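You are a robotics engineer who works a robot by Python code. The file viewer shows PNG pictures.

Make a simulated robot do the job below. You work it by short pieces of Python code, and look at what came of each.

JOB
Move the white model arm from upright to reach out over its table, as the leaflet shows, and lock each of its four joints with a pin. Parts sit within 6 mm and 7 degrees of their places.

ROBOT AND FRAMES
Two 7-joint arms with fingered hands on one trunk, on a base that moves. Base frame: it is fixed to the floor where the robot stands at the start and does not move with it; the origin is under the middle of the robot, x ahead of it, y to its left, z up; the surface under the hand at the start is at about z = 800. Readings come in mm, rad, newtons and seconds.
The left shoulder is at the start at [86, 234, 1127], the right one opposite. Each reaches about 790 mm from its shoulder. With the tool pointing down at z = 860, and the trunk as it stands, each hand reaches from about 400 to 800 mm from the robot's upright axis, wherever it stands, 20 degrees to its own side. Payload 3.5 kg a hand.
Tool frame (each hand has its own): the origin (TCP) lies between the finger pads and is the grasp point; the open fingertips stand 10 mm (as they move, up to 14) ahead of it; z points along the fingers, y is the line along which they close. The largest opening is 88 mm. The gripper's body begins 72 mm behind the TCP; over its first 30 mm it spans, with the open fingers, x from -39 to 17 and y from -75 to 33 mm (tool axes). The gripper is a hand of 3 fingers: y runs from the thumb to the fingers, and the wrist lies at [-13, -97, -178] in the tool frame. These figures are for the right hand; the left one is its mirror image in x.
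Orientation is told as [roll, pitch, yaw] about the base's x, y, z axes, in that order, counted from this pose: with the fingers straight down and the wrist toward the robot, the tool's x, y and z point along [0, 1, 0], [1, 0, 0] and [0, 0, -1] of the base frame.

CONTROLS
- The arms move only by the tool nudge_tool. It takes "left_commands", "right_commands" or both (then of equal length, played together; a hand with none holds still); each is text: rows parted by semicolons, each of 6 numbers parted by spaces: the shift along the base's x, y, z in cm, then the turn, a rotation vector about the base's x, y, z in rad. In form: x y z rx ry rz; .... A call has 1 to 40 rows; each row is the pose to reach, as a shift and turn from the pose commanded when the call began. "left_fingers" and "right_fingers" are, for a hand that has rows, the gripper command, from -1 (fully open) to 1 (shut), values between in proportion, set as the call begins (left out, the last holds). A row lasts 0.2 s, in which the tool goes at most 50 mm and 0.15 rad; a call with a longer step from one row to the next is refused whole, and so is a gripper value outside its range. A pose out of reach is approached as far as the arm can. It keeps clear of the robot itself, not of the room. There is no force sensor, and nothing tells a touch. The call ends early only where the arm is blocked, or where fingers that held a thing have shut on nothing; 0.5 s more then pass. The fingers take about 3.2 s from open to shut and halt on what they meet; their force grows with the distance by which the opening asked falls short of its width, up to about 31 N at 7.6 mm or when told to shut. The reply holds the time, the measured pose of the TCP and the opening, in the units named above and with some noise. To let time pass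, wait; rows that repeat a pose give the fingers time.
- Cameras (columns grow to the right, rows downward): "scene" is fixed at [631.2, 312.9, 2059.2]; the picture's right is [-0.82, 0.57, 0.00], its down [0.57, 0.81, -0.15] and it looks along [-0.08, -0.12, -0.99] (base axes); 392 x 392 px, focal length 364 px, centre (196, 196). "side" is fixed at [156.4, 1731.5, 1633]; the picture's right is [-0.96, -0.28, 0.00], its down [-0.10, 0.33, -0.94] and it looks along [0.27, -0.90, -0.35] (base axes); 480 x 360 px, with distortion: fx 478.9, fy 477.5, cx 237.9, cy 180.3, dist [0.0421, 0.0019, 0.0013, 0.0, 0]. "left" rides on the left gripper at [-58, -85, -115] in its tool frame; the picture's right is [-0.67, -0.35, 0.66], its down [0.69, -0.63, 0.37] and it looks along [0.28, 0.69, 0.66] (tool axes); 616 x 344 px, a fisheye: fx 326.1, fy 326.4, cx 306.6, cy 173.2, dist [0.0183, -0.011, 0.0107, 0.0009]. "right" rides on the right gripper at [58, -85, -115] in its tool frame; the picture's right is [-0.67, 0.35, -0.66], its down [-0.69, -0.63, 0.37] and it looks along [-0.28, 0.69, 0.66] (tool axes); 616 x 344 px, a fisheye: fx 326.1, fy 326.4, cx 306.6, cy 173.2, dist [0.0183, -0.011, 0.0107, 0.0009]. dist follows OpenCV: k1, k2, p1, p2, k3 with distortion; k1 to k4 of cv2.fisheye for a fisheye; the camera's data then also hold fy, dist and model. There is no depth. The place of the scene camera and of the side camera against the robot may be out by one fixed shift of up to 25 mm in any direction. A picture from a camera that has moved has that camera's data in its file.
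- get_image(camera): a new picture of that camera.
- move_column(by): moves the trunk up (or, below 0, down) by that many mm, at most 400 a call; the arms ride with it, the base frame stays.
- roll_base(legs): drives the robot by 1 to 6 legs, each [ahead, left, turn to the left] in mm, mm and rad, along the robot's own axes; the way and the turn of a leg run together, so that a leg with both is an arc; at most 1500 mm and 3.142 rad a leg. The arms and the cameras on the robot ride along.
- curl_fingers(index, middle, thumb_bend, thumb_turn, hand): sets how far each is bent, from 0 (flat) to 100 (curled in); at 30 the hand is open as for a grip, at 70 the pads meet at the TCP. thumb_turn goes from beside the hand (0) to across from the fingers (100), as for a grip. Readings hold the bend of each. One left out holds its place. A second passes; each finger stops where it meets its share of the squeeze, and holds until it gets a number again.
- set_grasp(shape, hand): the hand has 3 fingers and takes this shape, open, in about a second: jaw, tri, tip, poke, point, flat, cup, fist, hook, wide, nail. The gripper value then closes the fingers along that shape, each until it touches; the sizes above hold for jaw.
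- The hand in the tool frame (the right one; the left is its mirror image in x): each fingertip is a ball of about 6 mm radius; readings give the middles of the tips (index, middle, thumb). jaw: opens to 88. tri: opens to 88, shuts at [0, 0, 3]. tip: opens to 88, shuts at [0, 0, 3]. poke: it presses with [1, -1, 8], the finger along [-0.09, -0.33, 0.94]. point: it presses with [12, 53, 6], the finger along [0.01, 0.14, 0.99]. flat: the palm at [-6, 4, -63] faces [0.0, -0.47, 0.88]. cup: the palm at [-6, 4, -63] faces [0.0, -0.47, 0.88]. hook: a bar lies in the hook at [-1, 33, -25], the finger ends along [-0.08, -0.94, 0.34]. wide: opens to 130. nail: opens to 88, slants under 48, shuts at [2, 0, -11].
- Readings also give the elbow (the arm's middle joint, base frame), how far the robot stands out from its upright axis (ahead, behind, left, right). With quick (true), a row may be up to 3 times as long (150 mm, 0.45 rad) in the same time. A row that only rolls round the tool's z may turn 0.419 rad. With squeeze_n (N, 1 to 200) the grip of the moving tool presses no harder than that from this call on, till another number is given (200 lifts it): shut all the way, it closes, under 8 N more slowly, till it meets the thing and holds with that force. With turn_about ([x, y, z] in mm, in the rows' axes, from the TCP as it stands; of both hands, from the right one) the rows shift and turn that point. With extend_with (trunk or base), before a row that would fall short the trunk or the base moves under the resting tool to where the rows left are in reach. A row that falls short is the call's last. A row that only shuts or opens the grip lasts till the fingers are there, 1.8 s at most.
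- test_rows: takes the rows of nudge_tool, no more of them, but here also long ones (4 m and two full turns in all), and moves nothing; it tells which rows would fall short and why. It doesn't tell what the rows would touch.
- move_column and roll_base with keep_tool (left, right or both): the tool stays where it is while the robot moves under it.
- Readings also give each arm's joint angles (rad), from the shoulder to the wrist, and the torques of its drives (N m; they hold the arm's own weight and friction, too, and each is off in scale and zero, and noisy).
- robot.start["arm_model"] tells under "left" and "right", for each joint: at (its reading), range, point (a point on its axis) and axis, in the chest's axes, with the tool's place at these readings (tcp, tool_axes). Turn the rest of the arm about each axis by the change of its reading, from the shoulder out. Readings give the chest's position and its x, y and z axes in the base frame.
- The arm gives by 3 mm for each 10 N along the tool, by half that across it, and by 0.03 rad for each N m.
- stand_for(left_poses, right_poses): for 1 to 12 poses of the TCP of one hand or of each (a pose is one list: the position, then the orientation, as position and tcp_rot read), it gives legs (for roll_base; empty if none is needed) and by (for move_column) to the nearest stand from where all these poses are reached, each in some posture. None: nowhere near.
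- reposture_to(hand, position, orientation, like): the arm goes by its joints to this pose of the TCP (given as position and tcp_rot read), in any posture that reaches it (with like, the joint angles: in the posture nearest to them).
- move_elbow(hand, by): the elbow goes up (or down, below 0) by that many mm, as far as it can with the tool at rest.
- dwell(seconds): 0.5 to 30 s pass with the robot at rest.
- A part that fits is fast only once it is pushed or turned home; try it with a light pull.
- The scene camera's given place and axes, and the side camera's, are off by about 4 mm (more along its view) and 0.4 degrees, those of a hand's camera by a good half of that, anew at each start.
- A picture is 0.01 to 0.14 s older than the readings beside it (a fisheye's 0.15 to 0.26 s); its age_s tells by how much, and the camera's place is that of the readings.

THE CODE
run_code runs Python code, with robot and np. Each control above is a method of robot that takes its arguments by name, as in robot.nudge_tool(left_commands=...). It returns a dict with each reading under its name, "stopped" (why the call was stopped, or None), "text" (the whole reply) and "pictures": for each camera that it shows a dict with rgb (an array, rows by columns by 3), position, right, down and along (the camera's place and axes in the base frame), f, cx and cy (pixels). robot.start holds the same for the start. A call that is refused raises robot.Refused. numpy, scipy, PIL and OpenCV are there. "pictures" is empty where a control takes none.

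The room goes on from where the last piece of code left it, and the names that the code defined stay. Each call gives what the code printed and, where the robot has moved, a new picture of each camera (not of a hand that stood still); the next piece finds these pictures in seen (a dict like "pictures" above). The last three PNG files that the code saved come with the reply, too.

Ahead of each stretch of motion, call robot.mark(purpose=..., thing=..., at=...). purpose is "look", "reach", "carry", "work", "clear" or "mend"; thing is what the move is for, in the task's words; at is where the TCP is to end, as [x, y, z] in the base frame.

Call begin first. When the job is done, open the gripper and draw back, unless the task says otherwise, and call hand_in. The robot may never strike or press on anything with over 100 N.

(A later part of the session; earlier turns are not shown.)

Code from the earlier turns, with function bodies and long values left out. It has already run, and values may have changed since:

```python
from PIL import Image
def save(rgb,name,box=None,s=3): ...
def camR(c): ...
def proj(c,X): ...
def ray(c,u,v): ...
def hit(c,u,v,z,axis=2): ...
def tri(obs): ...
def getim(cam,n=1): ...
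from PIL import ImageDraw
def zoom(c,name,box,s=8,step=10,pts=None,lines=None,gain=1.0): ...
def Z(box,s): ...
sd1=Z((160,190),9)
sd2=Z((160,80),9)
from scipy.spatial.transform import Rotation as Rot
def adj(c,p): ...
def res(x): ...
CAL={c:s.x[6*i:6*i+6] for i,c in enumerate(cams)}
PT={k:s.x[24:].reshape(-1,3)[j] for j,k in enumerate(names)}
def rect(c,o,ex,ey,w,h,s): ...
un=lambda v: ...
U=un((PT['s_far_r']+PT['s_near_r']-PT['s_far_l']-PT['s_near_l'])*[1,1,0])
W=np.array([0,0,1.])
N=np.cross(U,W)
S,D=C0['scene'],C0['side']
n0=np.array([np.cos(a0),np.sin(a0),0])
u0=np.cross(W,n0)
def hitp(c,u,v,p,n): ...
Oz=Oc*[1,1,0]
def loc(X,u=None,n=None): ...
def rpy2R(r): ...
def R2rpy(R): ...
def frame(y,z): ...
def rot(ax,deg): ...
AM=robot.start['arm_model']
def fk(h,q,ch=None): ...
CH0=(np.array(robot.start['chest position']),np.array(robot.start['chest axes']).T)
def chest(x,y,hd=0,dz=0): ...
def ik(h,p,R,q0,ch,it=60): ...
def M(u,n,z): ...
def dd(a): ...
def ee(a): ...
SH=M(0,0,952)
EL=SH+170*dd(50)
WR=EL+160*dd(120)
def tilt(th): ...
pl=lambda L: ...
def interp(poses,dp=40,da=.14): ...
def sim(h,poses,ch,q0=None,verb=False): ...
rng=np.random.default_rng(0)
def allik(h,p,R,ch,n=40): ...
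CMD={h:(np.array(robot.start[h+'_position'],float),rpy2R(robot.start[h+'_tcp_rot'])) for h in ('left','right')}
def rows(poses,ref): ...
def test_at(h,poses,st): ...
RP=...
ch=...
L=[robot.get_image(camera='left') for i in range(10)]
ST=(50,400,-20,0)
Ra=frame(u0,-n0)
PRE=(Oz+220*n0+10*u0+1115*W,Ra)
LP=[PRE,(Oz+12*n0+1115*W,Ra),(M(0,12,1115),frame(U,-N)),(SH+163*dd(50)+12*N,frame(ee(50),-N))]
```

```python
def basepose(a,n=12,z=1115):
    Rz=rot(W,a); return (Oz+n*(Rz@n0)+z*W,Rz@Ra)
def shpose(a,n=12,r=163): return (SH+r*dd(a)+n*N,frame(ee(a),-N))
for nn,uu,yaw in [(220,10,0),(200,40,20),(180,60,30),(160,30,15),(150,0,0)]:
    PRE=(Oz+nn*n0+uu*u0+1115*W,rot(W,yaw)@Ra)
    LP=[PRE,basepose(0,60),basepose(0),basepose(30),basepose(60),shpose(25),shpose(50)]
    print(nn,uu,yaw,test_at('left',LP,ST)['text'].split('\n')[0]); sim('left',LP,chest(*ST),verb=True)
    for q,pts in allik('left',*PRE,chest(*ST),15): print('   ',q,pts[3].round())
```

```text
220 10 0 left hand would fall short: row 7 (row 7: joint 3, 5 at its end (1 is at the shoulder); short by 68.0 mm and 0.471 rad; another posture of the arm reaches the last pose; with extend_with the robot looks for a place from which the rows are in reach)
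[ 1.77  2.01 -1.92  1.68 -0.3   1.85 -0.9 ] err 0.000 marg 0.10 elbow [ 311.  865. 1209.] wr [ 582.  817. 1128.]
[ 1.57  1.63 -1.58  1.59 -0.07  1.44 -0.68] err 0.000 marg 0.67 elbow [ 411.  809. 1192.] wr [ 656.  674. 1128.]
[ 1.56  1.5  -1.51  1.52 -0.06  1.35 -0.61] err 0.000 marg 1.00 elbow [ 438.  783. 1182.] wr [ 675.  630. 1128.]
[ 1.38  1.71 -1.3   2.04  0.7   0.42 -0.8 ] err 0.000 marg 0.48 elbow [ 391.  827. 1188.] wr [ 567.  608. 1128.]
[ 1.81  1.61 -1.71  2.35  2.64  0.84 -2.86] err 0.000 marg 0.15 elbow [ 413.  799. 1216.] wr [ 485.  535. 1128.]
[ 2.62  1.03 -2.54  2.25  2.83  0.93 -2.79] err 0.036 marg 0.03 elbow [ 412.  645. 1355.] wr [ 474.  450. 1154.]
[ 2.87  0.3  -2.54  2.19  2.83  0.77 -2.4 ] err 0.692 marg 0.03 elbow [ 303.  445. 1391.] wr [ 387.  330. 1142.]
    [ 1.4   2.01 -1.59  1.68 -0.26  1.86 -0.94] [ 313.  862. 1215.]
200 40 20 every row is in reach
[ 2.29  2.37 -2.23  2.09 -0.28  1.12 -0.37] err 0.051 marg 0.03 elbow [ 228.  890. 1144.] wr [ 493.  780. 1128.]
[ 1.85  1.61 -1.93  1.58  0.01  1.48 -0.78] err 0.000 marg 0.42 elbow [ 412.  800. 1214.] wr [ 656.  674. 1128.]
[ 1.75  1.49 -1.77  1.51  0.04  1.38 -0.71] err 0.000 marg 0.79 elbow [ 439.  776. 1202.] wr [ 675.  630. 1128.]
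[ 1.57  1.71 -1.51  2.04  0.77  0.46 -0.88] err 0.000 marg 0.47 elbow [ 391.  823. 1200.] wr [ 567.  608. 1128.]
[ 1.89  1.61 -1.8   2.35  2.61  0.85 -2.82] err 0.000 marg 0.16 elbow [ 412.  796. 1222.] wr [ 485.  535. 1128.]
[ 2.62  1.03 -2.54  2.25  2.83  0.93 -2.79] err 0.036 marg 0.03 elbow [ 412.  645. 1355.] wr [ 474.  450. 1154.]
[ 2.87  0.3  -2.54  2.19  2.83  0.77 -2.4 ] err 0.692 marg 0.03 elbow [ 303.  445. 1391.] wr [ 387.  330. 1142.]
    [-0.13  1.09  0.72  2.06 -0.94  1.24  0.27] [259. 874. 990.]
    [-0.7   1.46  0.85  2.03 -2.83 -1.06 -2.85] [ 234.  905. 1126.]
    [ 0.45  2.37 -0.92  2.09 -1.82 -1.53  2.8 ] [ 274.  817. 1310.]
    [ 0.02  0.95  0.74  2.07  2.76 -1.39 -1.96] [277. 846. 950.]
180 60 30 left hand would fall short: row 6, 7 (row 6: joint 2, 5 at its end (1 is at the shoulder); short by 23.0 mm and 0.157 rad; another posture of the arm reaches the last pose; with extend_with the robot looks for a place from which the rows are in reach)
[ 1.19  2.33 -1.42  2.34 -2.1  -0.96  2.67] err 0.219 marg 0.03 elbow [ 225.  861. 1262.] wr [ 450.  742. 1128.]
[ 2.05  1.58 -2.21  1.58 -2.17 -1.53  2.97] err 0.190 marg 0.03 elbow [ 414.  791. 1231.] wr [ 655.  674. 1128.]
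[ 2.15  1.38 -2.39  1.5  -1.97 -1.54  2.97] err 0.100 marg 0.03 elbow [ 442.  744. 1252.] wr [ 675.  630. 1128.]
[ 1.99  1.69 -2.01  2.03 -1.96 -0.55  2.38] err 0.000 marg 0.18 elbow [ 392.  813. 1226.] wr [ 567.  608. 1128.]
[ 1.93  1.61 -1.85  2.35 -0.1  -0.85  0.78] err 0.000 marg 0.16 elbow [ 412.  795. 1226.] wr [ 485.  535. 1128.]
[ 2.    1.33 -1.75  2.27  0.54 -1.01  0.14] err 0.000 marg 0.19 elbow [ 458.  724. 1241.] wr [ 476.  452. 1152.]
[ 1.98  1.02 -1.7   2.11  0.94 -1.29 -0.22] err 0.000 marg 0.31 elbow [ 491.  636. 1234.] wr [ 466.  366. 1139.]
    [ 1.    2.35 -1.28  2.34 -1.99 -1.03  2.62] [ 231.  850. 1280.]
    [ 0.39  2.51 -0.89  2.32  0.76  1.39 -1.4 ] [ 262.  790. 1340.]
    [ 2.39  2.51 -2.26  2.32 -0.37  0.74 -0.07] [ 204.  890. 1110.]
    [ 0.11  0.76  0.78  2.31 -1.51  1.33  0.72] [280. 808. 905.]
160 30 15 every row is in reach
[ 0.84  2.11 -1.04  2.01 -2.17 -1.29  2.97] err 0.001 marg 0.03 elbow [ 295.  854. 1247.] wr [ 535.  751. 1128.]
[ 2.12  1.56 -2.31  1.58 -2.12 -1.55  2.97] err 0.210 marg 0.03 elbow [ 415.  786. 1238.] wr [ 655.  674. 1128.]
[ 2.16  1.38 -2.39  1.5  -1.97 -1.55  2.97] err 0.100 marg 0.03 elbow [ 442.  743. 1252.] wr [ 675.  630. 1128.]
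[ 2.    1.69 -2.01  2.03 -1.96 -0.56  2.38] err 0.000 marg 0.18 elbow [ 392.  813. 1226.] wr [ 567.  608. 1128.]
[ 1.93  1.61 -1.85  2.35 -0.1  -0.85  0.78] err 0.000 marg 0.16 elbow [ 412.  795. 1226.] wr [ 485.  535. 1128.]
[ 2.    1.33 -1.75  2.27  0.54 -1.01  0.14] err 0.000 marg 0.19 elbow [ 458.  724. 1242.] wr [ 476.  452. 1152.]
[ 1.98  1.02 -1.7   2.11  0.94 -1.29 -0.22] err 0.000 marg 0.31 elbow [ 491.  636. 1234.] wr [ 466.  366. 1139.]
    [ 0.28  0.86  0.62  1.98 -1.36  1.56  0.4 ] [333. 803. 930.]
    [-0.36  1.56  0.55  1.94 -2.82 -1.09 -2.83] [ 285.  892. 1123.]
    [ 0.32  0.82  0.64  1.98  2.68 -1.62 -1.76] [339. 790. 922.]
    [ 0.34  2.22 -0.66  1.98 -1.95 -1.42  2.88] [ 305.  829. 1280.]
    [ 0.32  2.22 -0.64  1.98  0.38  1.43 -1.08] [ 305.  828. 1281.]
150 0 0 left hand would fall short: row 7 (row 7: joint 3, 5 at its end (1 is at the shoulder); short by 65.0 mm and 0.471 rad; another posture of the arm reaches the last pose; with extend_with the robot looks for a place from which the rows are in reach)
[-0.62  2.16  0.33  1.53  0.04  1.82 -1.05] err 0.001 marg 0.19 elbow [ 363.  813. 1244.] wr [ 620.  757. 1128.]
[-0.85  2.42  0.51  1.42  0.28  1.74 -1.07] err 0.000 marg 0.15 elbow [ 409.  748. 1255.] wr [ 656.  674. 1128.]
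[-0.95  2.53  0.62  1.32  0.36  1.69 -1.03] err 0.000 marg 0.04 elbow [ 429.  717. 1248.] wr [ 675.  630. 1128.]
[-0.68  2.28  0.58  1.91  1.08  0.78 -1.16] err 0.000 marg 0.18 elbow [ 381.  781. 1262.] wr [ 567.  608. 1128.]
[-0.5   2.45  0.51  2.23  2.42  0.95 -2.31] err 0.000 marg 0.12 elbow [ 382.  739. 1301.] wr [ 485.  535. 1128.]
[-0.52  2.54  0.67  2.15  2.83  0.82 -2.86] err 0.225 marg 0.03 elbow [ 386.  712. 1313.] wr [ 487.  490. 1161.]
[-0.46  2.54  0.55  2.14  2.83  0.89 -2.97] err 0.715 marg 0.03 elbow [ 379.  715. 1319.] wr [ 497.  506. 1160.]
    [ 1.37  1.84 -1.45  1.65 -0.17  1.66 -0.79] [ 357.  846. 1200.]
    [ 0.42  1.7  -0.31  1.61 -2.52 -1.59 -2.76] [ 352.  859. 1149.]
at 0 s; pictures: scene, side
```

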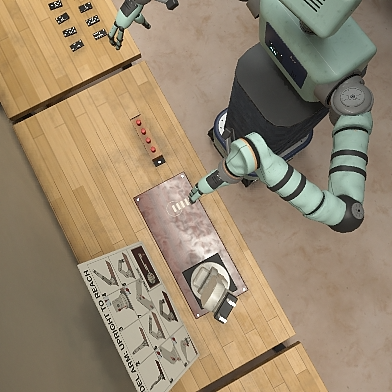

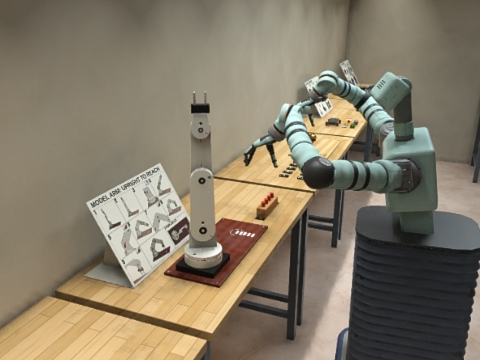

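```python
def sim2(h,poses,ch,q0,verb=True):
    q,e,pts=ik(h,*poses[0],q0,ch,80); return sim(h,poses,ch,q,verb)
PRE=(Oz+170*n0+30*u0+1115*W,rot(W,15)@Ra)
LP=[PRE,basepose(0,60),basepose(0),basepose(30),basepose(60),shpose(25),shpose(50)]
for st in [(50,400,-20,0),(50,400,-20,-60),(50,350,-12,-60),(60,330,-10,-60)]:
    print(st); sim2('left',LP[::-1],chest(*st),[1.0,0.53,-0.39,2.22,1.19,-1.88,-1.16])
    print('R');sim2('right',RP,chest(*st),[0.99,1.87,-1.1,2.15,1.29,-0.85,1.27])
```

```text
(50, 400, -20, 0)
[ 1.04  0.52 -0.51  2.08  0.89 -1.92 -0.94] err 0.000 marg 0.43 elbow [468. 594. 964.] wr [ 466.  366. 1139.]
[ 0.88  0.66 -0.27  2.24  0.89 -1.58 -0.87] err 0.000 marg 0.28 elbow [453. 657. 952.] wr [ 476.  452. 1152.]
[ 0.61  0.68  0.02  2.31  0.86 -1.16 -0.88] err 0.000 marg 0.20 elbow [402. 707. 914.] wr [ 485.  535. 1128.]
[ 0.56  0.98  0.07  2.    2.01 -0.82 -1.83] err 0.000 marg 0.33 elbow [399. 781. 972.] wr [ 567.  608. 1128.]
[ 0.83  0.74  0.21  1.49  2.68 -1.78 -1.9 ] err 0.001 marg 0.18 elbow [448. 696. 964.] wr [ 675.  630. 1128.]
[ 0.75  0.74  0.36  1.56  2.75 -1.92 -1.77] err 0.000 marg 0.11 elbow [433. 710. 950.] wr [ 656.  674. 1128.]
[ 0.38  0.72  0.72  1.98  2.68 -1.78 -1.62] err 0.000 marg 0.17 elbow [348. 766. 907.] wr [ 531.  760. 1128.]
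R
[ 1.35  0.74 -0.64  0.32  2.14 -1.57 -0.88] err 0.000 marg 0.29 elbow [ 265.  -55. 1069.] wr [ 493. -227. 1035.]
[ 1.44 -0.01 -1.    1.09  1.22 -0.98 -0.47] err 0.000 marg 0.40 elbow [ 334.  155. 1022.] wr [ 530.  365. 1043.]
[ 1.19  0.79 -0.54  0.71  2.01 -1.53 -0.64] err 0.000 marg 0.59 elbow [ 235.  -73. 1038.] wr [ 497. -191. 1035.]
[ 0.92  0.15 -0.99  1.81 -0.09 -0.78 -0.43] err 0.000 marg 0.51 elbow [244.  93. 897.] wr [384. 329. 983.]
[ 1.03  0.14 -0.96  1.6  -0.1  -0.63 -0.4 ] err 0.000 marg 0.54 elbow [271.  97. 923.] wr [438. 323. 983.]
[ 1.04  0.62 -0.86  2.14  0.29 -0.81 -0.39] err 0.000 marg 0.37 elbow [232. -35. 968.] wr [ 369.  200. 1061.]
[ 0.73  0.88 -0.78  2.06  0.06 -0.27 -0.49] err 0.000 marg 0.38 elbow [129. -90. 953.] wr [356.  83. 973.]
(50, 400, -20, -60)
[ 1.23  0.6  -0.51  2.06  1.12 -2.03 -0.81] err 0.000 marg 0.45 elbow [495. 591. 962.] wr [ 466.  366. 1139.]
[ 1.08  0.76 -0.28  2.2   1.07 -1.68 -0.74] err 0.000 marg 0.31 elbow [484. 657. 952.] wr [ 476.  452. 1152.]
[ 0.79  0.79  0.03  2.29  1.   -1.3  -0.73] err 0.000 marg 0.23 elbow [442. 709. 903.] wr [ 485.  535. 1128.]
[ 0.71  0.98  0.13  1.98  1.98 -0.97 -1.61] err 0.000 marg 0.35 elbow [426. 763. 931.] wr [ 567.  608. 1128.]
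[ 0.96  0.77  0.23  1.47  2.68 -1.8  -1.76] err 0.000 marg 0.18 elbow [469. 687. 936.] wr [ 675.  630. 1128.]
[ 0.88  0.78  0.37  1.54  2.76 -1.92 -1.64] err 0.000 marg 0.11 elbow [456. 703. 923.] wr [ 656.  674. 1128.]
[ 0.53  0.82  0.74  1.96  2.68 -1.78 -1.46] err 0.000 marg 0.16 elbow [385. 767. 880.] wr [ 531.  760. 1128.]
R
[ 1.38  0.84 -0.7   0.51  2.22 -1.64 -0.69] err 0.000 marg 0.47 elbow [ 249.  -74. 1029.] wr [ 493. -227. 1035.]
[ 1.55  0.04 -0.97  1.14  1.33 -1.08 -0.39] err 0.000 marg 0.44 elbow [345. 150. 998.] wr [ 530.  365. 1043.]
[ 1.26  0.85 -0.55  0.79  2.07 -1.63 -0.5 ] err 0.000 marg 0.63 elbow [ 232.  -83. 1003.] wr [ 497. -191. 1035.]
[ 1.12  0.21 -1.    1.89  0.08 -0.97 -0.3 ] err 0.000 marg 0.44 elbow [284.  77. 886.] wr [384. 329. 983.]
[ 1.22  0.21 -0.99  1.68  0.07 -0.78 -0.29] err 0.000 marg 0.61 elbow [302.  81. 912.] wr [438. 323. 983.]
[ 1.22  0.68 -0.85  2.17  0.46 -0.92 -0.3 ] err 0.000 marg 0.34 elbow [257. -46. 963.] wr [ 369.  200. 1061.]
[ 0.87  0.97 -0.78  2.15  0.23 -0.39 -0.43] err 0.000 marg 0.32 elbow [ 146. -108.  935.] wr [356.  83. 973.]
(50, 350, -12, -60)
[ 1.23  0.56 -0.51  2.04  1.12 -1.92 -0.95] err 0.000 marg 0.47 elbow [464. 589. 958.] wr [ 466.  366. 1139.]
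[ 1.08  0.69 -0.26  2.15  1.12 -1.59 -0.9 ] err 0.000 marg 0.37 elbow [447. 647. 943.] wr [ 476.  452. 1152.]
[ 0.84  0.71  0.02  2.2   1.11 -1.23 -0.91] err 0.000 marg 0.32 elbow [405. 685. 896.] wr [ 485.  535. 1128.]
[ 0.83  0.83  0.11  1.85  2.09 -1.16 -1.69] err 0.000 marg 0.46 elbow [401. 718. 920.] wr [ 567.  608. 1128.]
[ 1.1   0.68  0.19  1.28  2.75 -1.99 -1.74] err 0.000 marg 0.11 elbow [449. 653. 952.] wr [ 675.  630. 1128.]
[ 1.04  0.69  0.34  1.35  2.83 -2.14 -1.58] err 0.004 marg 0.03 elbow [439. 665. 940.] wr [ 656.  674. 1128.]
[ 0.68  0.79  0.63  1.79  2.77 -1.93 -1.47] err 0.000 marg 0.08 elbow [368. 736. 893.] wr [ 531.  760. 1128.]
R
[ 1.13  1.24 -0.83  1.13  2.32 -1.35 -0.49] err 0.000 marg 0.55 elbow [ 211. -171. 1033.] wr [ 493. -227. 1035.]
[ 1.6   0.13 -1.08  1.21  1.28 -1.04 -0.17] err 0.000 marg 0.54 elbow [ 382.  120. 1014.] wr [ 530.  365. 1043.]
[ 1.05  1.18 -0.67  1.25  2.16 -1.38 -0.33] err 0.000 marg 0.70 elbow [ 211. -168. 1012.] wr [ 497. -191. 1035.]
[ 1.28  0.3  -1.16  1.92  0.06 -1.21  0.07] err 0.000 marg 0.33 elbow [351.  48. 931.] wr [384. 329. 983.]
[ 1.35  0.31 -1.15  1.73  0.02 -1.01  0.08] err 0.000 marg 0.72 elbow [360.  48. 952.] wr [438. 323. 983.]
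[ 1.32  0.77 -0.98  2.26  0.37 -1.15  0.02] err 0.000 marg 0.25 elbow [319. -76. 996.] wr [ 369.  200. 1061.]
[ 0.9   1.09 -0.89  2.31 -0.05 -0.65  0.02] err 0.000 marg 0.19 elbow [ 201. -158.  960.] wr [356.  83. 973.]
(60, 330, -10, -60)
[ 1.22  0.58 -0.51  2.09  1.15 -1.92 -0.94] err 0.000 marg 0.43 elbow [465. 589. 958.] wr [ 466.  366. 1139.]
[ 1.07  0.71 -0.25  2.18  1.15 -1.58 -0.91] err 0.000 marg 0.34 elbow [444. 645. 942.] wr [ 476.  452. 1152.]
[ 0.82  0.71  0.04  2.21  1.16 -1.22 -0.94] err 0.000 marg 0.30 elbow [400. 681. 895.] wr [ 485.  535. 1128.]
[ 0.83  0.82  0.13  1.85  2.13 -1.2  -1.69] err 0.000 marg 0.45 elbow [398. 707. 917.] wr [ 567.  608. 1128.]
[ 1.1   0.68  0.19  1.29  2.79 -2.02 -1.72] err 0.000 marg 0.07 elbow [448. 646. 952.] wr [ 675.  630. 1128.]
[ 1.05  0.67  0.36  1.34  2.83 -2.21 -1.52] err 0.054 marg 0.03 elbow [440. 653. 939.] wr [ 656.  674. 1128.]
[ 0.69  0.8   0.62  1.76  2.82 -1.97 -1.46] err 0.001 marg 0.03 elbow [366. 727. 895.] wr [ 531.  760. 1128.]
R
[ 1.08  1.36 -0.86  1.31  2.32 -1.23 -0.46] err 0.000 marg 0.54 elbow [ 207. -200. 1046.] wr [ 493. -227. 1035.]
[ 1.62  0.15 -1.13  1.25  1.25 -1.04 -0.07] err 0.000 marg 0.55 elbow [ 402.  109. 1021.] wr [ 530.  365. 1043.]
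[ 1.    1.31 -0.73  1.41  2.18 -1.26 -0.3 ] err 0.000 marg 0.68 elbow [ 209. -198. 1028.] wr [ 497. -191. 1035.]
[ 1.36  0.3  -1.23  1.93  0.09 -1.33  0.21] err 0.000 marg 0.27 elbow [380.  44. 951.] wr [384. 329. 983.]
[ 1.42  0.33 -1.23  1.75  0.05 -1.12  0.21] err 0.000 marg 0.73 elbow [387.  41. 971.] wr [438. 323. 983.]
[ 1.38  0.77 -1.04  2.31  0.37 -1.27  0.14] err 0.000 marg 0.21 elbow [ 350.  -82. 1010.] wr [ 369.  200. 1061.]
[ 0.96  1.13 -0.99  2.38 -0.1  -0.8   0.17] err 0.000 marg 0.13 elbow [ 233. -176.  976.] wr [356.  83. 973.]
at 0 s; pictures: none, as the robot has not moved
```

```python
ST=(50,365,-15,-60); ch=chest(*ST)
PRE=(Oz+180*n0+40*u0+1115*W,rot(W,15)@Ra)
q,e,pts=ik('left',*PRE,[0.6,0.85,0.55,1.9,2.65,-1.7,-1.55],ch,30); print(q,e,pts[3]); qPRE=q
sim('left',[PRE,basepose(0,50),basepose(0),basepose(30),basepose(60),shpose(25),shpose(50)],ch,q,True)
for t in np.linspace(0,1,11):
    P_,R_,pts,_=fk('left',np.array(AM['left']['at'])*(1-t)+q*t,CH0); print(P_.round(),pts[5].round(),pts[3].round(), np.linalg.norm((P_-Oz)[:2]).round())
Rz=rot(W,15); PRE0=(Rz@(PRE[0]-[50,365,-60]),Rz@PRE[1]); print(PRE0,R2rpy(PRE0[1]),np.abs(rpy2R(R2rpy(PRE0[1]))-PRE0[1]).max())
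```

```text
[ 0.54  0.86  0.68  1.89  2.78 -1.81 -1.52] 2.0276824887272946e-05 [356.79 764.49 890.01]
[ 0.56  0.84  0.69  1.89  2.78 -1.83 -1.49] err 0.000 marg 0.09 elbow [360. 760. 888.] wr [ 518.  766. 1128.]
[ 0.99  0.71  0.34  1.41  2.79 -2.06 -1.61] err 0.000 marg 0.07 elbow [448. 671. 934.] wr [ 660.  665. 1128.]
[ 1.07  0.63  0.32  1.36  2.68 -2.06 -1.62] err 0.000 marg 0.18 elbow [460. 639. 938.] wr [ 675.  630. 1128.]
[ 0.89  0.5   0.4   1.91  1.95 -1.62 -1.46] err 0.000 marg 0.54 elbow [426. 632. 878.] wr [ 567.  608. 1128.]
[ 0.85  0.42  0.2   2.24  1.14 -1.53 -1.03] err 0.000 marg 0.28 elbow [415. 610. 859.] wr [ 485.  535. 1128.]
[ 1.04  0.55 -0.14  2.17  1.1  -1.76 -0.94] err 0.000 marg 0.30 elbow [453. 611. 914.] wr [ 476.  452. 1152.]
[ 1.23  0.59 -0.51  2.06  1.12 -1.96 -0.89] err 0.000 marg 0.39 elbow [477. 592. 961.] wr [ 466.  366. 1139.]
[ 523.  193. 1111.] [ 425.  206. 1289.] [ 299.  441. 1184.] 264.0
[ 507.  183. 1107.] [ 426.  217. 1290.] [ 303.  443. 1161.] 281.0
[ 494.  179. 1106.] [ 427.  234. 1290.] [ 303.  444. 1138.] 292.0
[ 484.  180. 1108.] [ 427.  256. 1287.] [ 301.  447. 1113.] 298.0
[ 477.  185. 1113.] [ 427.  283. 1282.] [ 296.  450. 1088.] 298.0
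[ 473.  194. 1119.] [ 425.  315. 1274.] [ 287.  453. 1063.] 293.0
[ 469.  208. 1127.] [ 419.  350. 1263.] [ 275.  456. 1038.] 285.0
[ 466.  228. 1137.] [ 410.  389. 1248.] [ 259.  459. 1014.] 273.0
[ 460.  254. 1149.] [ 396.  428. 1230.] [240. 462. 991.] 261.0
[ 450.  286. 1162.] [ 376.  469. 1210.] [218. 464. 969.] 250.0
[ 435.  325. 1175.] [ 349.  508. 1188.] [193. 465. 950.] 246.0
(array([ 434.59,  324.73, 1175.  ]), array([[ 0.  , -0.59,  0.81],
       [ 0.  , -0.81, -0.59],
       [ 1.  ,  0.  ,  0.  ]])) [ 1.57  0.   -2.2 ] 4.440892098500626e-16
at 0 s; pictures: none, as the robot has not moved
```

```python
LAST=robot.start
def show(r,hs=('left','right')):
    global LAST; LAST=r
    print('t',r['t'],'stopped',r['stopped'])
    for h in hs: print(h,r[h+'_position'],loc(r[h+'_position']),r[h+'_tcp_rot'],'open',r[h+'_opening'],'q',r[h+'_joint angles'],'tq',r[h+'_joint torques'],'tips',r[h+'_fingertips'])
fl=lambda v:[float(x) for x in v]
robot.mark(purpose='reach',thing='white model arm',at=fl(basepose(0)[0]))
r=robot.reposture_to(hand='left',position=fl(PRE0[0]),orientation=fl(R2rpy(PRE0[1])),like=[0.6,0.9,0.55,1.89,2.7,-1.75,-1.55]); show(r,['left'])
th=np.radians(-15); v=(rot(W,7.5)@np.array([50,365,0.]))*(th/2)/np.sin(th/2)
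if r['stopped'] is None:
    r=robot.roll_base(legs=[[float(v[0]),float(v[1]),float(th)]]); print(r['stopped'],r['robot x, y, heading'])
    r=robot.move_column(by=-60); print(r['text']); LAST=r
```

```text
t 3.9 stopped None
left [433.3, 324.8, 1175.0] [ 117.21  217.98 1175.  ] [1.568, -0.003, -2.205] open 87.7 q [1.56, 2.105, -1.491, 1.93, -0.012, 1.349, -0.545] tq [5.28, 3.22, 6.28, -1.08, 0.39, 0.33, 0.07] tips [[-4.8, 48.6, 2.0], [9.1, 50.8, 2.2], [0.1, -50.0, 0.8]]
None [48.8, 372.7, -0.267]
t: 7.7
left_position: [553.0, 568.8, 1116.7]
left_tcp_rot: [1.567, -0.003, -2.462]
left_opening: 87.7
left_shape: jaw
left_bend: [30.0, 30.0, 30.0, 97.0]
left_fingertips: [[-4.8, 48.6, 2.0], [9.1, 50.8, 2.2], [0.1, -50.0, 0.8]]
left_joint angles: [1.133, 2.281, -1.091, 1.99, 0.145, 1.471, -0.723]
left_joint torques: [3.5, 7.71, 5.12, -1.95, 0.3, 0.32, -0.01]
left_elbow: [241.6, 829.8, 1199.6]
right_position: [431.2, 5.6, 1094.9]
right_tcp_rot: [-0.001, 0.001, -0.26]
right_opening: 87.7
right_shape: jaw
right_bend: [30.0, 30.0, 30.0, 97.0]
right_fingertips: [[4.8, 48.1, 1.9], [-9.3, 49.0, 3.2], [-0.4, -50.4, 1.4]]
right_joint angles: [1.85, 1.62, -0.831, 2.152, -2.161, 1.967, -2.765]
right_joint torques: [6.35, 0.46, 5.03, -2.37, -0.27, -0.36, -0.12]
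right_elbow: [144.5, -168.2, 1160.2]
trunk travel left (down, up): [-136.0, 318.0]
robot x, y, heading: [48.8, 372.4, -0.267]
stands out: [525.0, 236.0, 576.0, 557.0]
chest position: [101.3, 355.4, 1049.9]
chest axes: [[0.9312, -0.2488, -0.2665], [0.258, 0.9661, -0.0003], [0.2576, -0.0685, 0.9638]]
at 8 s; pictures: scene, right, left, side
```

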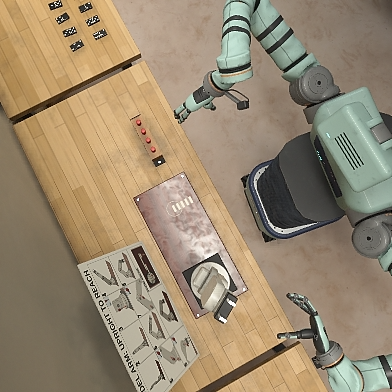

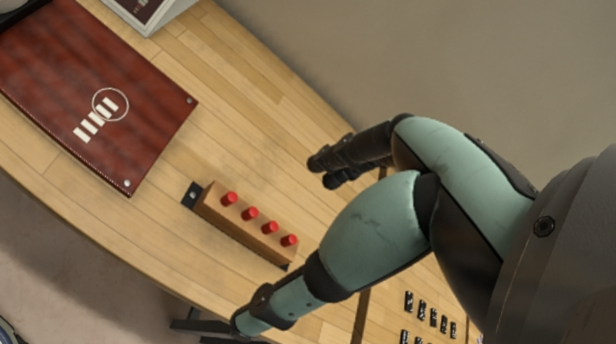

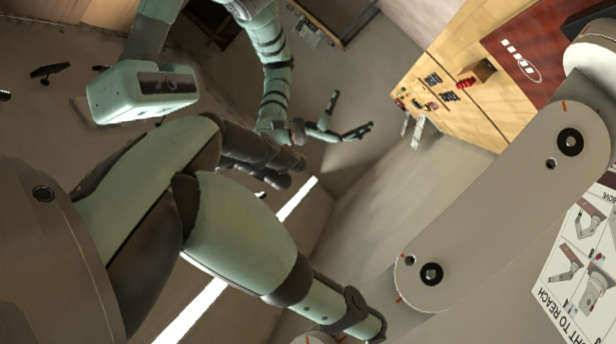

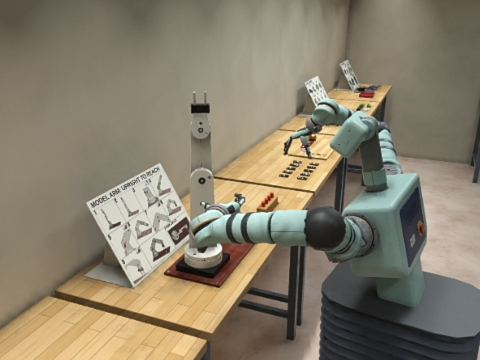

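```python
def cam(k,n=4): 
    c=getim(k,n); c2=adj(c,CAL[k]); c2['raw']={a:c[a] for a in ('position','right','down','along')}; return c2
L1=cam('left'); R1=cam('right')
zoom(L1,'a.png',(500,10,616,190),6); zoom(L1,'b.png',(370,230,480,340),8)
zoom(R1,'c.png',(60,60,320,280),4)
CMD={h:(np.array(LAST[h+'_position'],float),rpy2R(LAST[h+'_tcp_rot'])) for h in ('left','right')}
def test(h,poses): return robot.test_rows(**{h+'_commands':rows(poses,CMD[h])})['text'].split('\n')[0]
def chnow(): return (np.array(LAST['chest position']),np.array(LAST['chest axes']).T)
LP=[basepose(0,50),basepose(0)]+[basepose(a) for a in range(5,61,5)]+[shpose(a) for a in range(5,51,5)]
print(test('left',LP)); sim('left',LP,chnow(),LAST['left_joint angles'],True)
```

```text
every row is in reach
[ 1.25  1.55 -0.77  1.55 -0.37  1.43 -0.25] err 0.000 marg 0.62 elbow [ 410.  800. 1083.] wr [ 660.  665. 1128.]
[ 1.33  1.44 -0.8   1.5  -0.42  1.37 -0.18] err 0.000 marg 1.01 elbow [ 435.  778. 1073.] wr [ 675.  630. 1128.]
[ 1.28  1.5  -0.78  1.6  -0.35  1.2  -0.13] err 0.000 marg 0.91 elbow [ 423.  789. 1077.] wr [ 657.  630. 1128.]
[ 1.25  1.55 -0.76  1.69 -0.28  1.04 -0.09] err 0.000 marg 0.82 elbow [ 411.  799. 1083.] wr [ 638.  629. 1128.]
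[ 1.21  1.6  -0.74  1.78 -0.21  0.89 -0.05] err 0.000 marg 0.73 elbow [ 400.  807. 1088.] wr [ 620.  626. 1128.]
[ 1.18  1.64 -0.72  1.86 -0.15  0.73 -0.02] err 0.000 marg 0.65 elbow [ 390.  813. 1094.] wr [ 602.  622. 1128.]
[ 1.16  1.68 -0.7   1.94 -0.09  0.57  0.02] err 0.000 marg 0.57 elbow [ 382.  818. 1100.] wr [ 584.  616. 1128.]
[ 1.14  1.7  -0.68  2.02 -0.03  0.4   0.07] err 0.000 marg 0.50 elbow [ 375.  821. 1105.] wr [ 567.  608. 1128.]
[ 1.15  1.73 -0.69  2.09  0.    0.24  0.13] err 0.000 marg 0.43 elbow [ 371.  822. 1110.] wr [ 551.  599. 1128.]
[ 1.22  1.75 -0.75  2.15  0.02  0.07  0.21] err 0.000 marg 0.36 elbow [ 369.  822. 1116.] wr [ 536.  588. 1128.]
[ 1.37  1.76 -0.91  2.22  0.08 -0.11  0.26] err 0.000 marg 0.29 elbow [ 368.  820. 1126.] wr [ 521.  577. 1128.]
[ 1.5   1.76 -1.03  2.28  0.2  -0.28  0.24] err 0.000 marg 0.24 elbow [ 371.  817. 1131.] wr [ 508.  564. 1128.]
[ 1.55  1.73 -1.06  2.32  0.32 -0.47  0.23] err 0.000 marg 0.19 elbow [ 379.  812. 1132.] wr [ 496.  550. 1128.]
[ 1.57  1.69 -1.06  2.36  0.41 -0.66  0.24] err 0.000 marg 0.15 elbow [ 389.  806. 1129.] wr [ 485.  535. 1128.]
[ 1.65  1.63 -1.09  2.35  0.57 -0.73  0.07] err 0.000 marg 0.16 elbow [ 403.  795. 1131.] wr [ 483.  519. 1135.]
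[ 1.7   1.58 -1.12  2.34  0.7  -0.81 -0.05] err 0.000 marg 0.17 elbow [ 416.  783. 1133.] wr [ 481.  503. 1142.]
[ 1.75  1.51 -1.14  2.33  0.81 -0.9  -0.15] err 0.000 marg 0.19 elbow [ 430.  769. 1135.] wr [ 479.  486. 1147.]
[ 1.79  1.45 -1.15  2.31  0.9  -0.98 -0.23] err 0.000 marg 0.20 elbow [ 443.  754. 1136.] wr [ 477.  469. 1150.]
[ 1.82  1.39 -1.16  2.29  0.97 -1.07 -0.29] err 0.000 marg 0.22 elbow [ 455.  738. 1137.] wr [ 476.  452. 1152.]
[ 1.84  1.32 -1.18  2.27  1.03 -1.16 -0.35] err 0.000 marg 0.25 elbow [ 466.  721. 1138.] wr [ 474.  434. 1153.]
[ 1.86  1.26 -1.19  2.24  1.09 -1.25 -0.39] err 0.000 marg 0.27 elbow [ 476.  704. 1138.] wr [ 472.  417. 1151.]
[ 1.88  1.19 -1.21  2.22  1.13 -1.33 -0.42] err 0.000 marg 0.29 elbow [ 485.  686. 1138.] wr [ 470.  400. 1149.]
[ 1.9   1.13 -1.23  2.19  1.17 -1.41 -0.45] err 0.000 marg 0.32 elbow [ 493.  669. 1137.] wr [ 468.  383. 1145.]
[ 1.91  1.07 -1.26  2.17  1.21 -1.49 -0.48] err 0.000 marg 0.35 elbow [ 499.  652. 1136.] wr [ 466.  366. 1139.]
at 8 s; pictures: scene, side, a.png, b.png, c.png
```

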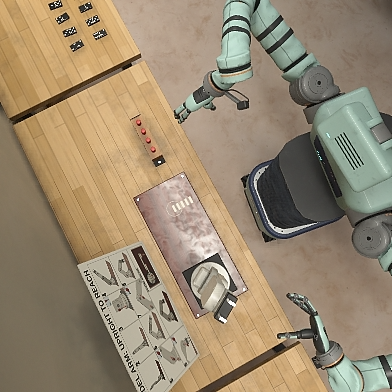

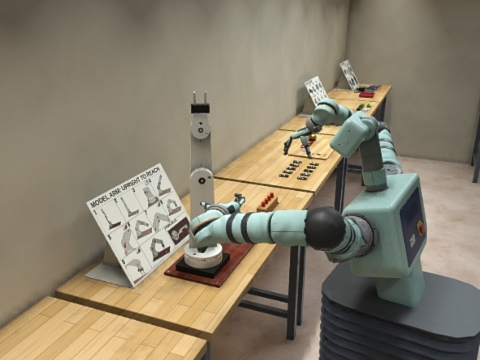

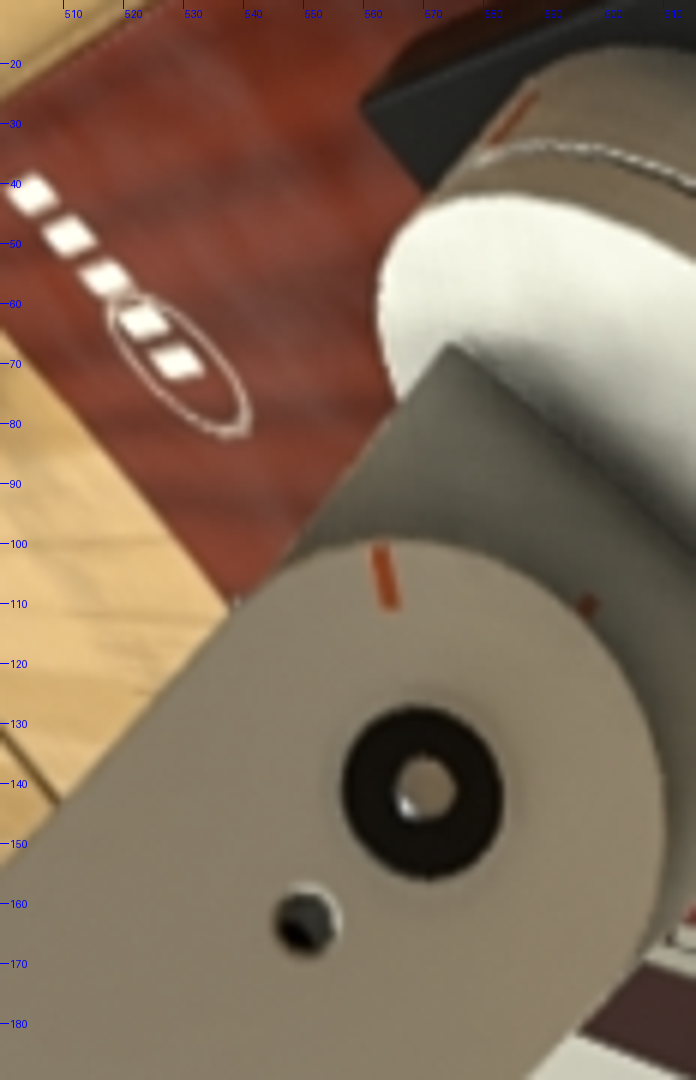

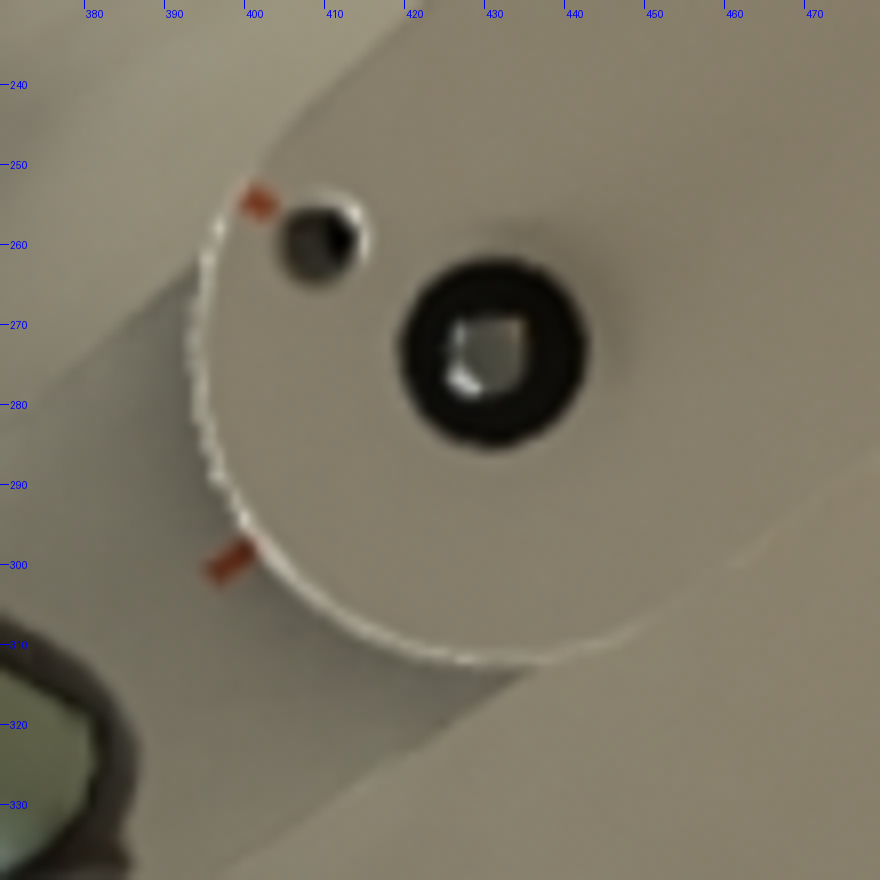

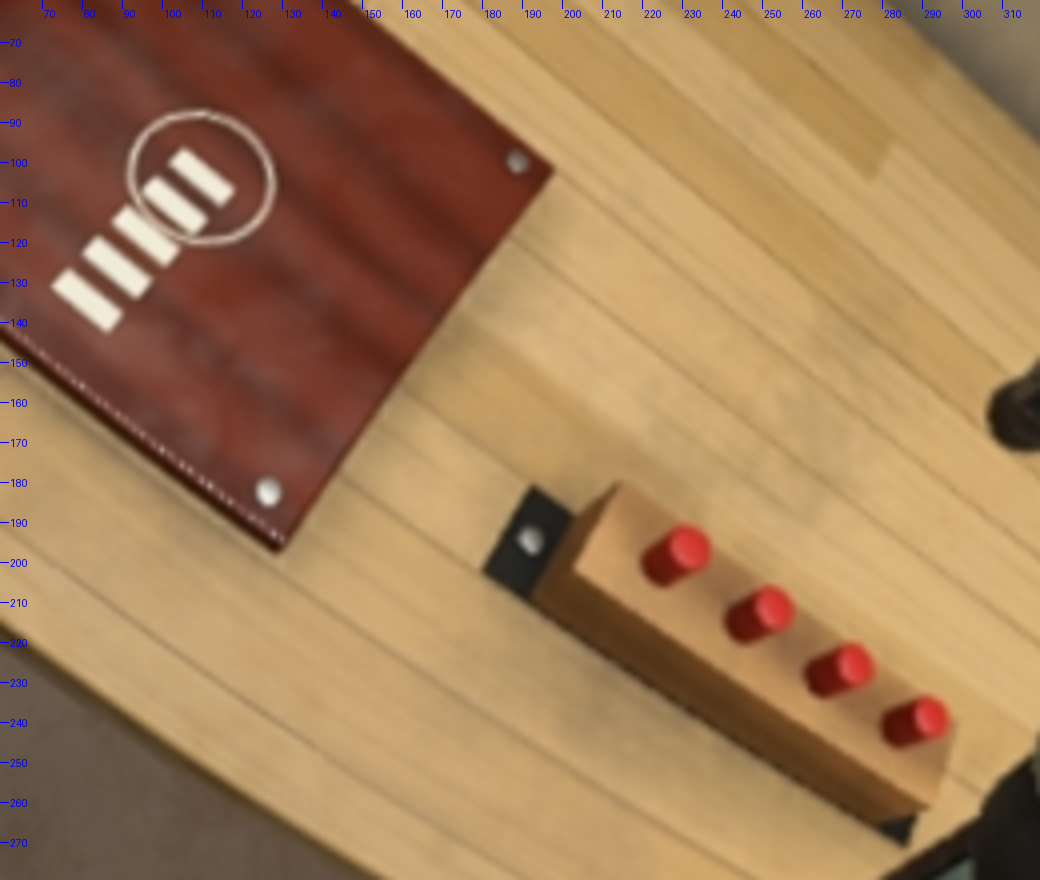

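```python
def face(c,name,uc,zc,n,half=55,s=9,u=None,nv=None,marks=(),gain=1.3,grid=10):
    u=U if u is None else u; nv=N if nv is None else nv
    o=Oz+(uc-half)*u+n*nv+(zc+half)*W
    im=Image.fromarray(np.clip(rect(c,o,u,-W,2*half,2*half,s)*gain,0,255).astype(np.uint8)); d=ImageDraw.Draw(im)
    f=lambda a,b:((a-uc+half)*s,(zc+half-b)*s)
    us=np.arange(np.ceil((uc-half)/grid)*grid,uc+half,grid); zs=np.arange(np.ceil((zc-half)/grid)*grid,zc+half,grid)
    for a in us:
        d.text((f(a,0)[0],2),'%d'%a,fill=(0,0,255))
        for b in zs:
            x,y=f(a,b); d.line([(x-3,y),(x+3,y)],fill=(0,0,255)); d.line([(x,y-3),(x,y+3)],fill=(0,0,255))
    for b in zs: d.text((2,f(0,b)[1]),'%d'%b,fill=(0,0,255))
    for a,b,r_ in marks:
        x,y=f(a,b); d.ellipse([x-r_*s,y-r_*s,x+r_*s,y+r_*s],outline=(0,255,0))
    im.save(name); return lambda x,y:np.array([uc-half+x/s,zc+half-y/s])
fa=face(L1,'a.png',0,952,18,u=u0,nv=n0,marks=[(0,952,40)]); fb=face(L1,'b.png',0,1122,18,u=u0,nv=n0,marks=[(0,1122,36)])
za=Z((500,10),6); zb=Z((370,230),8); zc_=Z((60,60),4)
print(proj(L1,[PT['bar1'],PT['bar2'],PT['bar3']]),za(177,362),za(141,321),za(105,278))
for k,p in dict(bar1=(202,177),s_far_r=(517,161),s_near_r=(268,492),pin1=(690,548),pin2=(774,608),pin3=(855,665),pin4=(931,717)).items(): print(k,proj(R1,PT[k])[0]-zc_(*p))
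for nm,a,b in [('shhole',za(306,921),sd1(385.5,293)),('elhole',zb(322,241),sd2(444,877)),('shmark',za(385,577),sd1(459,412))]:
    X,e=tri([(L1,*a),(D,*b)]); print(nm,loc(X,u0,n0),e)
```

```text
[[530.55  71.95]
 [524.67  64.82]
 [518.68  57.74]] (529.0, 69.83333333333334) (523.0, 63.0) (517.0, 55.833333333333336)
bar1 [ 1.77 -0.04]
s_far_r [2.01 0.2 ]
s_near_r [ 2.11 -0.24]
pin1 [ 2.24 -0.41]
pin2 [ 2.6  -0.29]
pin3 [ 2.2  -0.31]
pin4 [ 2.2  -0.39]
shhole [  0.59  12.34 977.43] [array([0.5, 0.5]), array([ 0.2, -0. ])]
elhole [  23.53   18.38 1132.09] [array([0.2, 0.4]), array([0.1, 0. ])]
shmark [ 25.71  18.03 930.84] [array([0.2, 1.2]), array([0.3, 0.2])]
at 8 s; pictures: a.png, b.png
```

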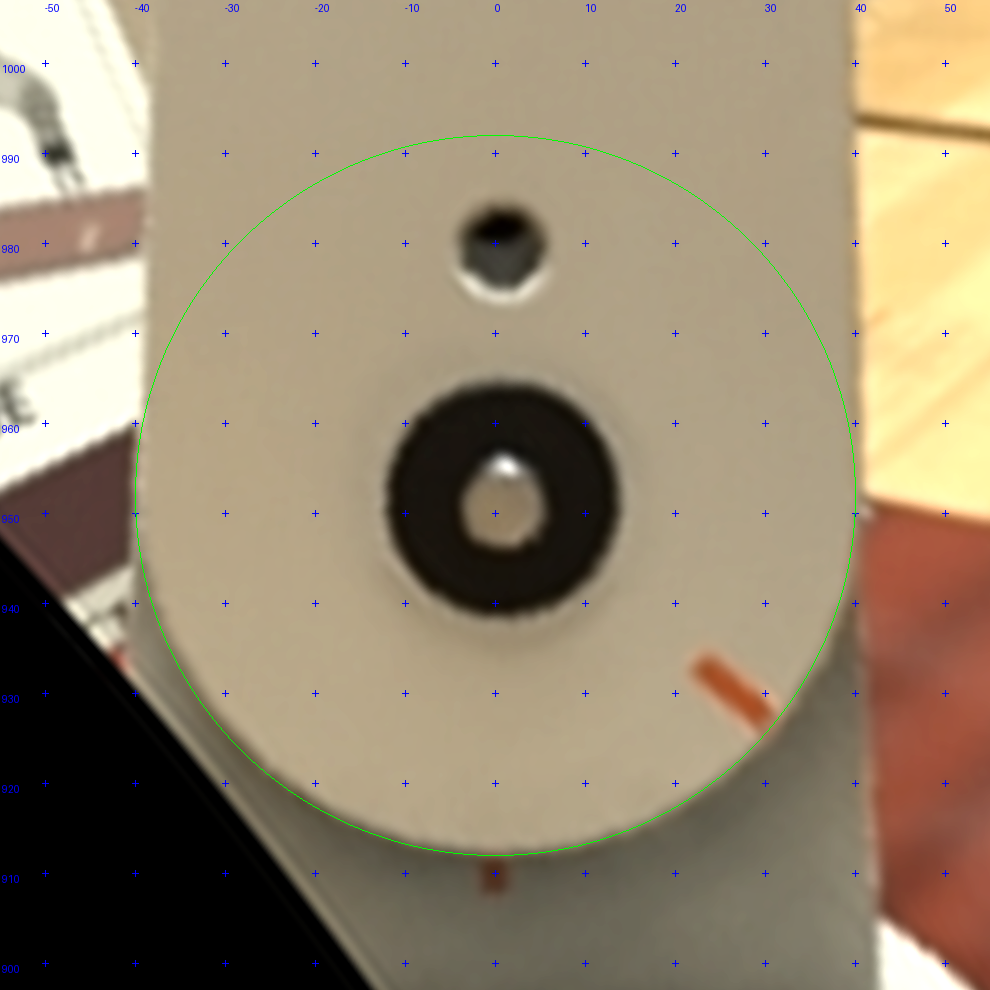

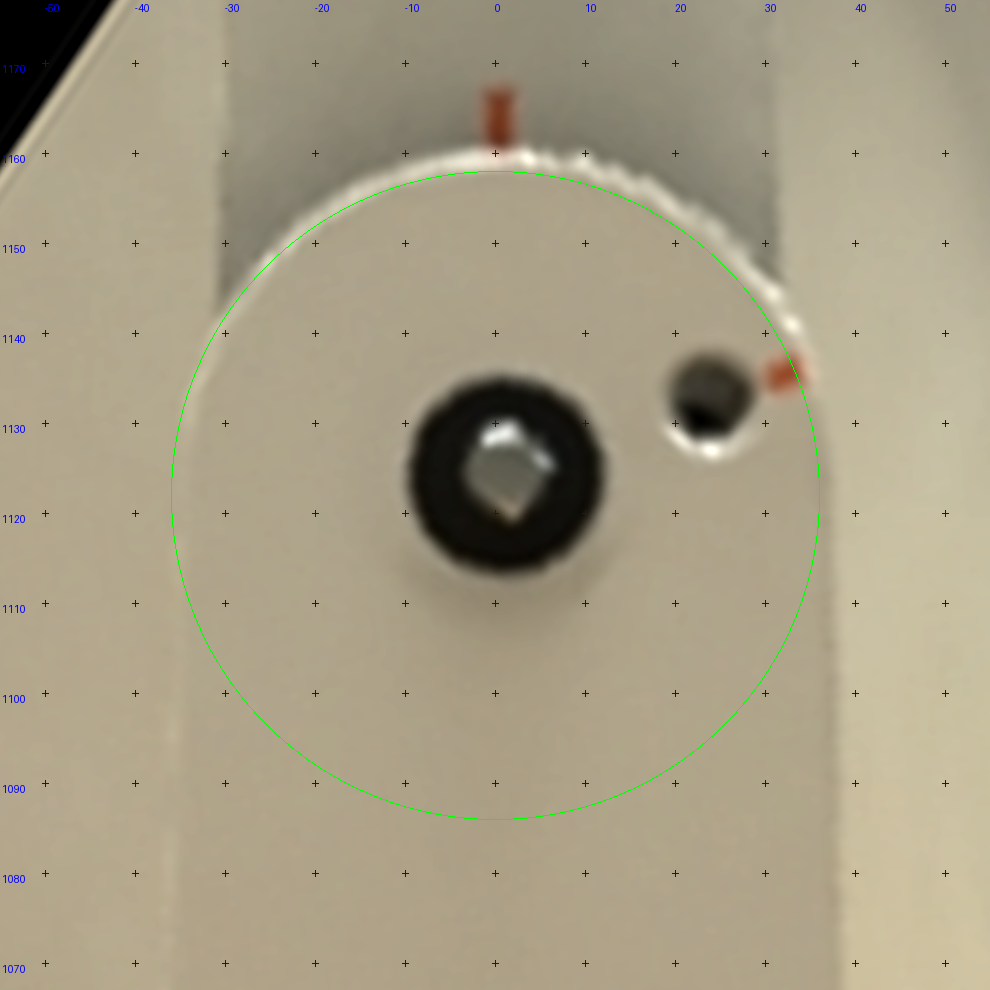

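```python
def run(h,poses,fingers=None,hold=0,**kw):
    poses=list(poses)+[poses[-1]]*hold
    a={h+'_commands':rows(poses,CMD[h])}
    if fingers is not None: a[h+'_fingers']=fingers
    r=robot.nudge_tool(**a,**kw)
    if r['stopped'] is None: CMD[h]=poses[-1]
    else:
        print('STOPPED',r['text']); CMD[h]=(np.array(r[h+'_position'],float),rpy2R(r[h+'_tcp_rot']))
    show(r,[h])
    print('  err',np.array(r[h+'_position'])-poses[-1][0],np.degrees(Rot.from_matrix(rpy2R(r[h+'_tcp_rot'])@poses[-1][1].T).as_rotvec()))
    return r
def go(h,wps,fingers=None,dp=35,da=.13,hold=0,**kw):
    return run(h,interp([CMD[h]]+list(wps),dp,da),fingers,hold,**kw)
robot.mark(purpose='reach',thing='white model arm, upper link',at=fl(basepose(0)[0]))
ps=interp([CMD['left'],basepose(0,55)],28,.1)+interp([basepose(0,55),basepose(0)],15)
r=run('left',ps)
L2=cam('left')
fa=face(L2,'a.png',0,965,18,u=u0,nv=n0,marks=[(0,952,40),(0,979.3,5)]); fb=face(L2,'b.png',0,1122,18,u=u0,nv=n0,half=65,s=8,marks=[(0,1123,36)])
```

```text
t 10.2 stopped None
left [660.0, 429.4, 1111.6] [ -11.58    4.1  1111.6 ] [1.571, 0.0, -2.728] open 87.7 q [1.356, 1.478, -0.864, 1.52, -0.37, 1.368, -0.227] tq [11.05, 8.12, 6.85, -0.28, 0.37, 0.23, -0.05] tips [[-4.8, 48.6, 2.0], [9.1, 50.8, 2.2], [0.1, -50.0, 0.8]]
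  err [ 2.02  0.97 -3.4 ] [-0.01 -0.   -0.  ]
at 10 s; pictures: scene, left, side, a.png, b.png
```

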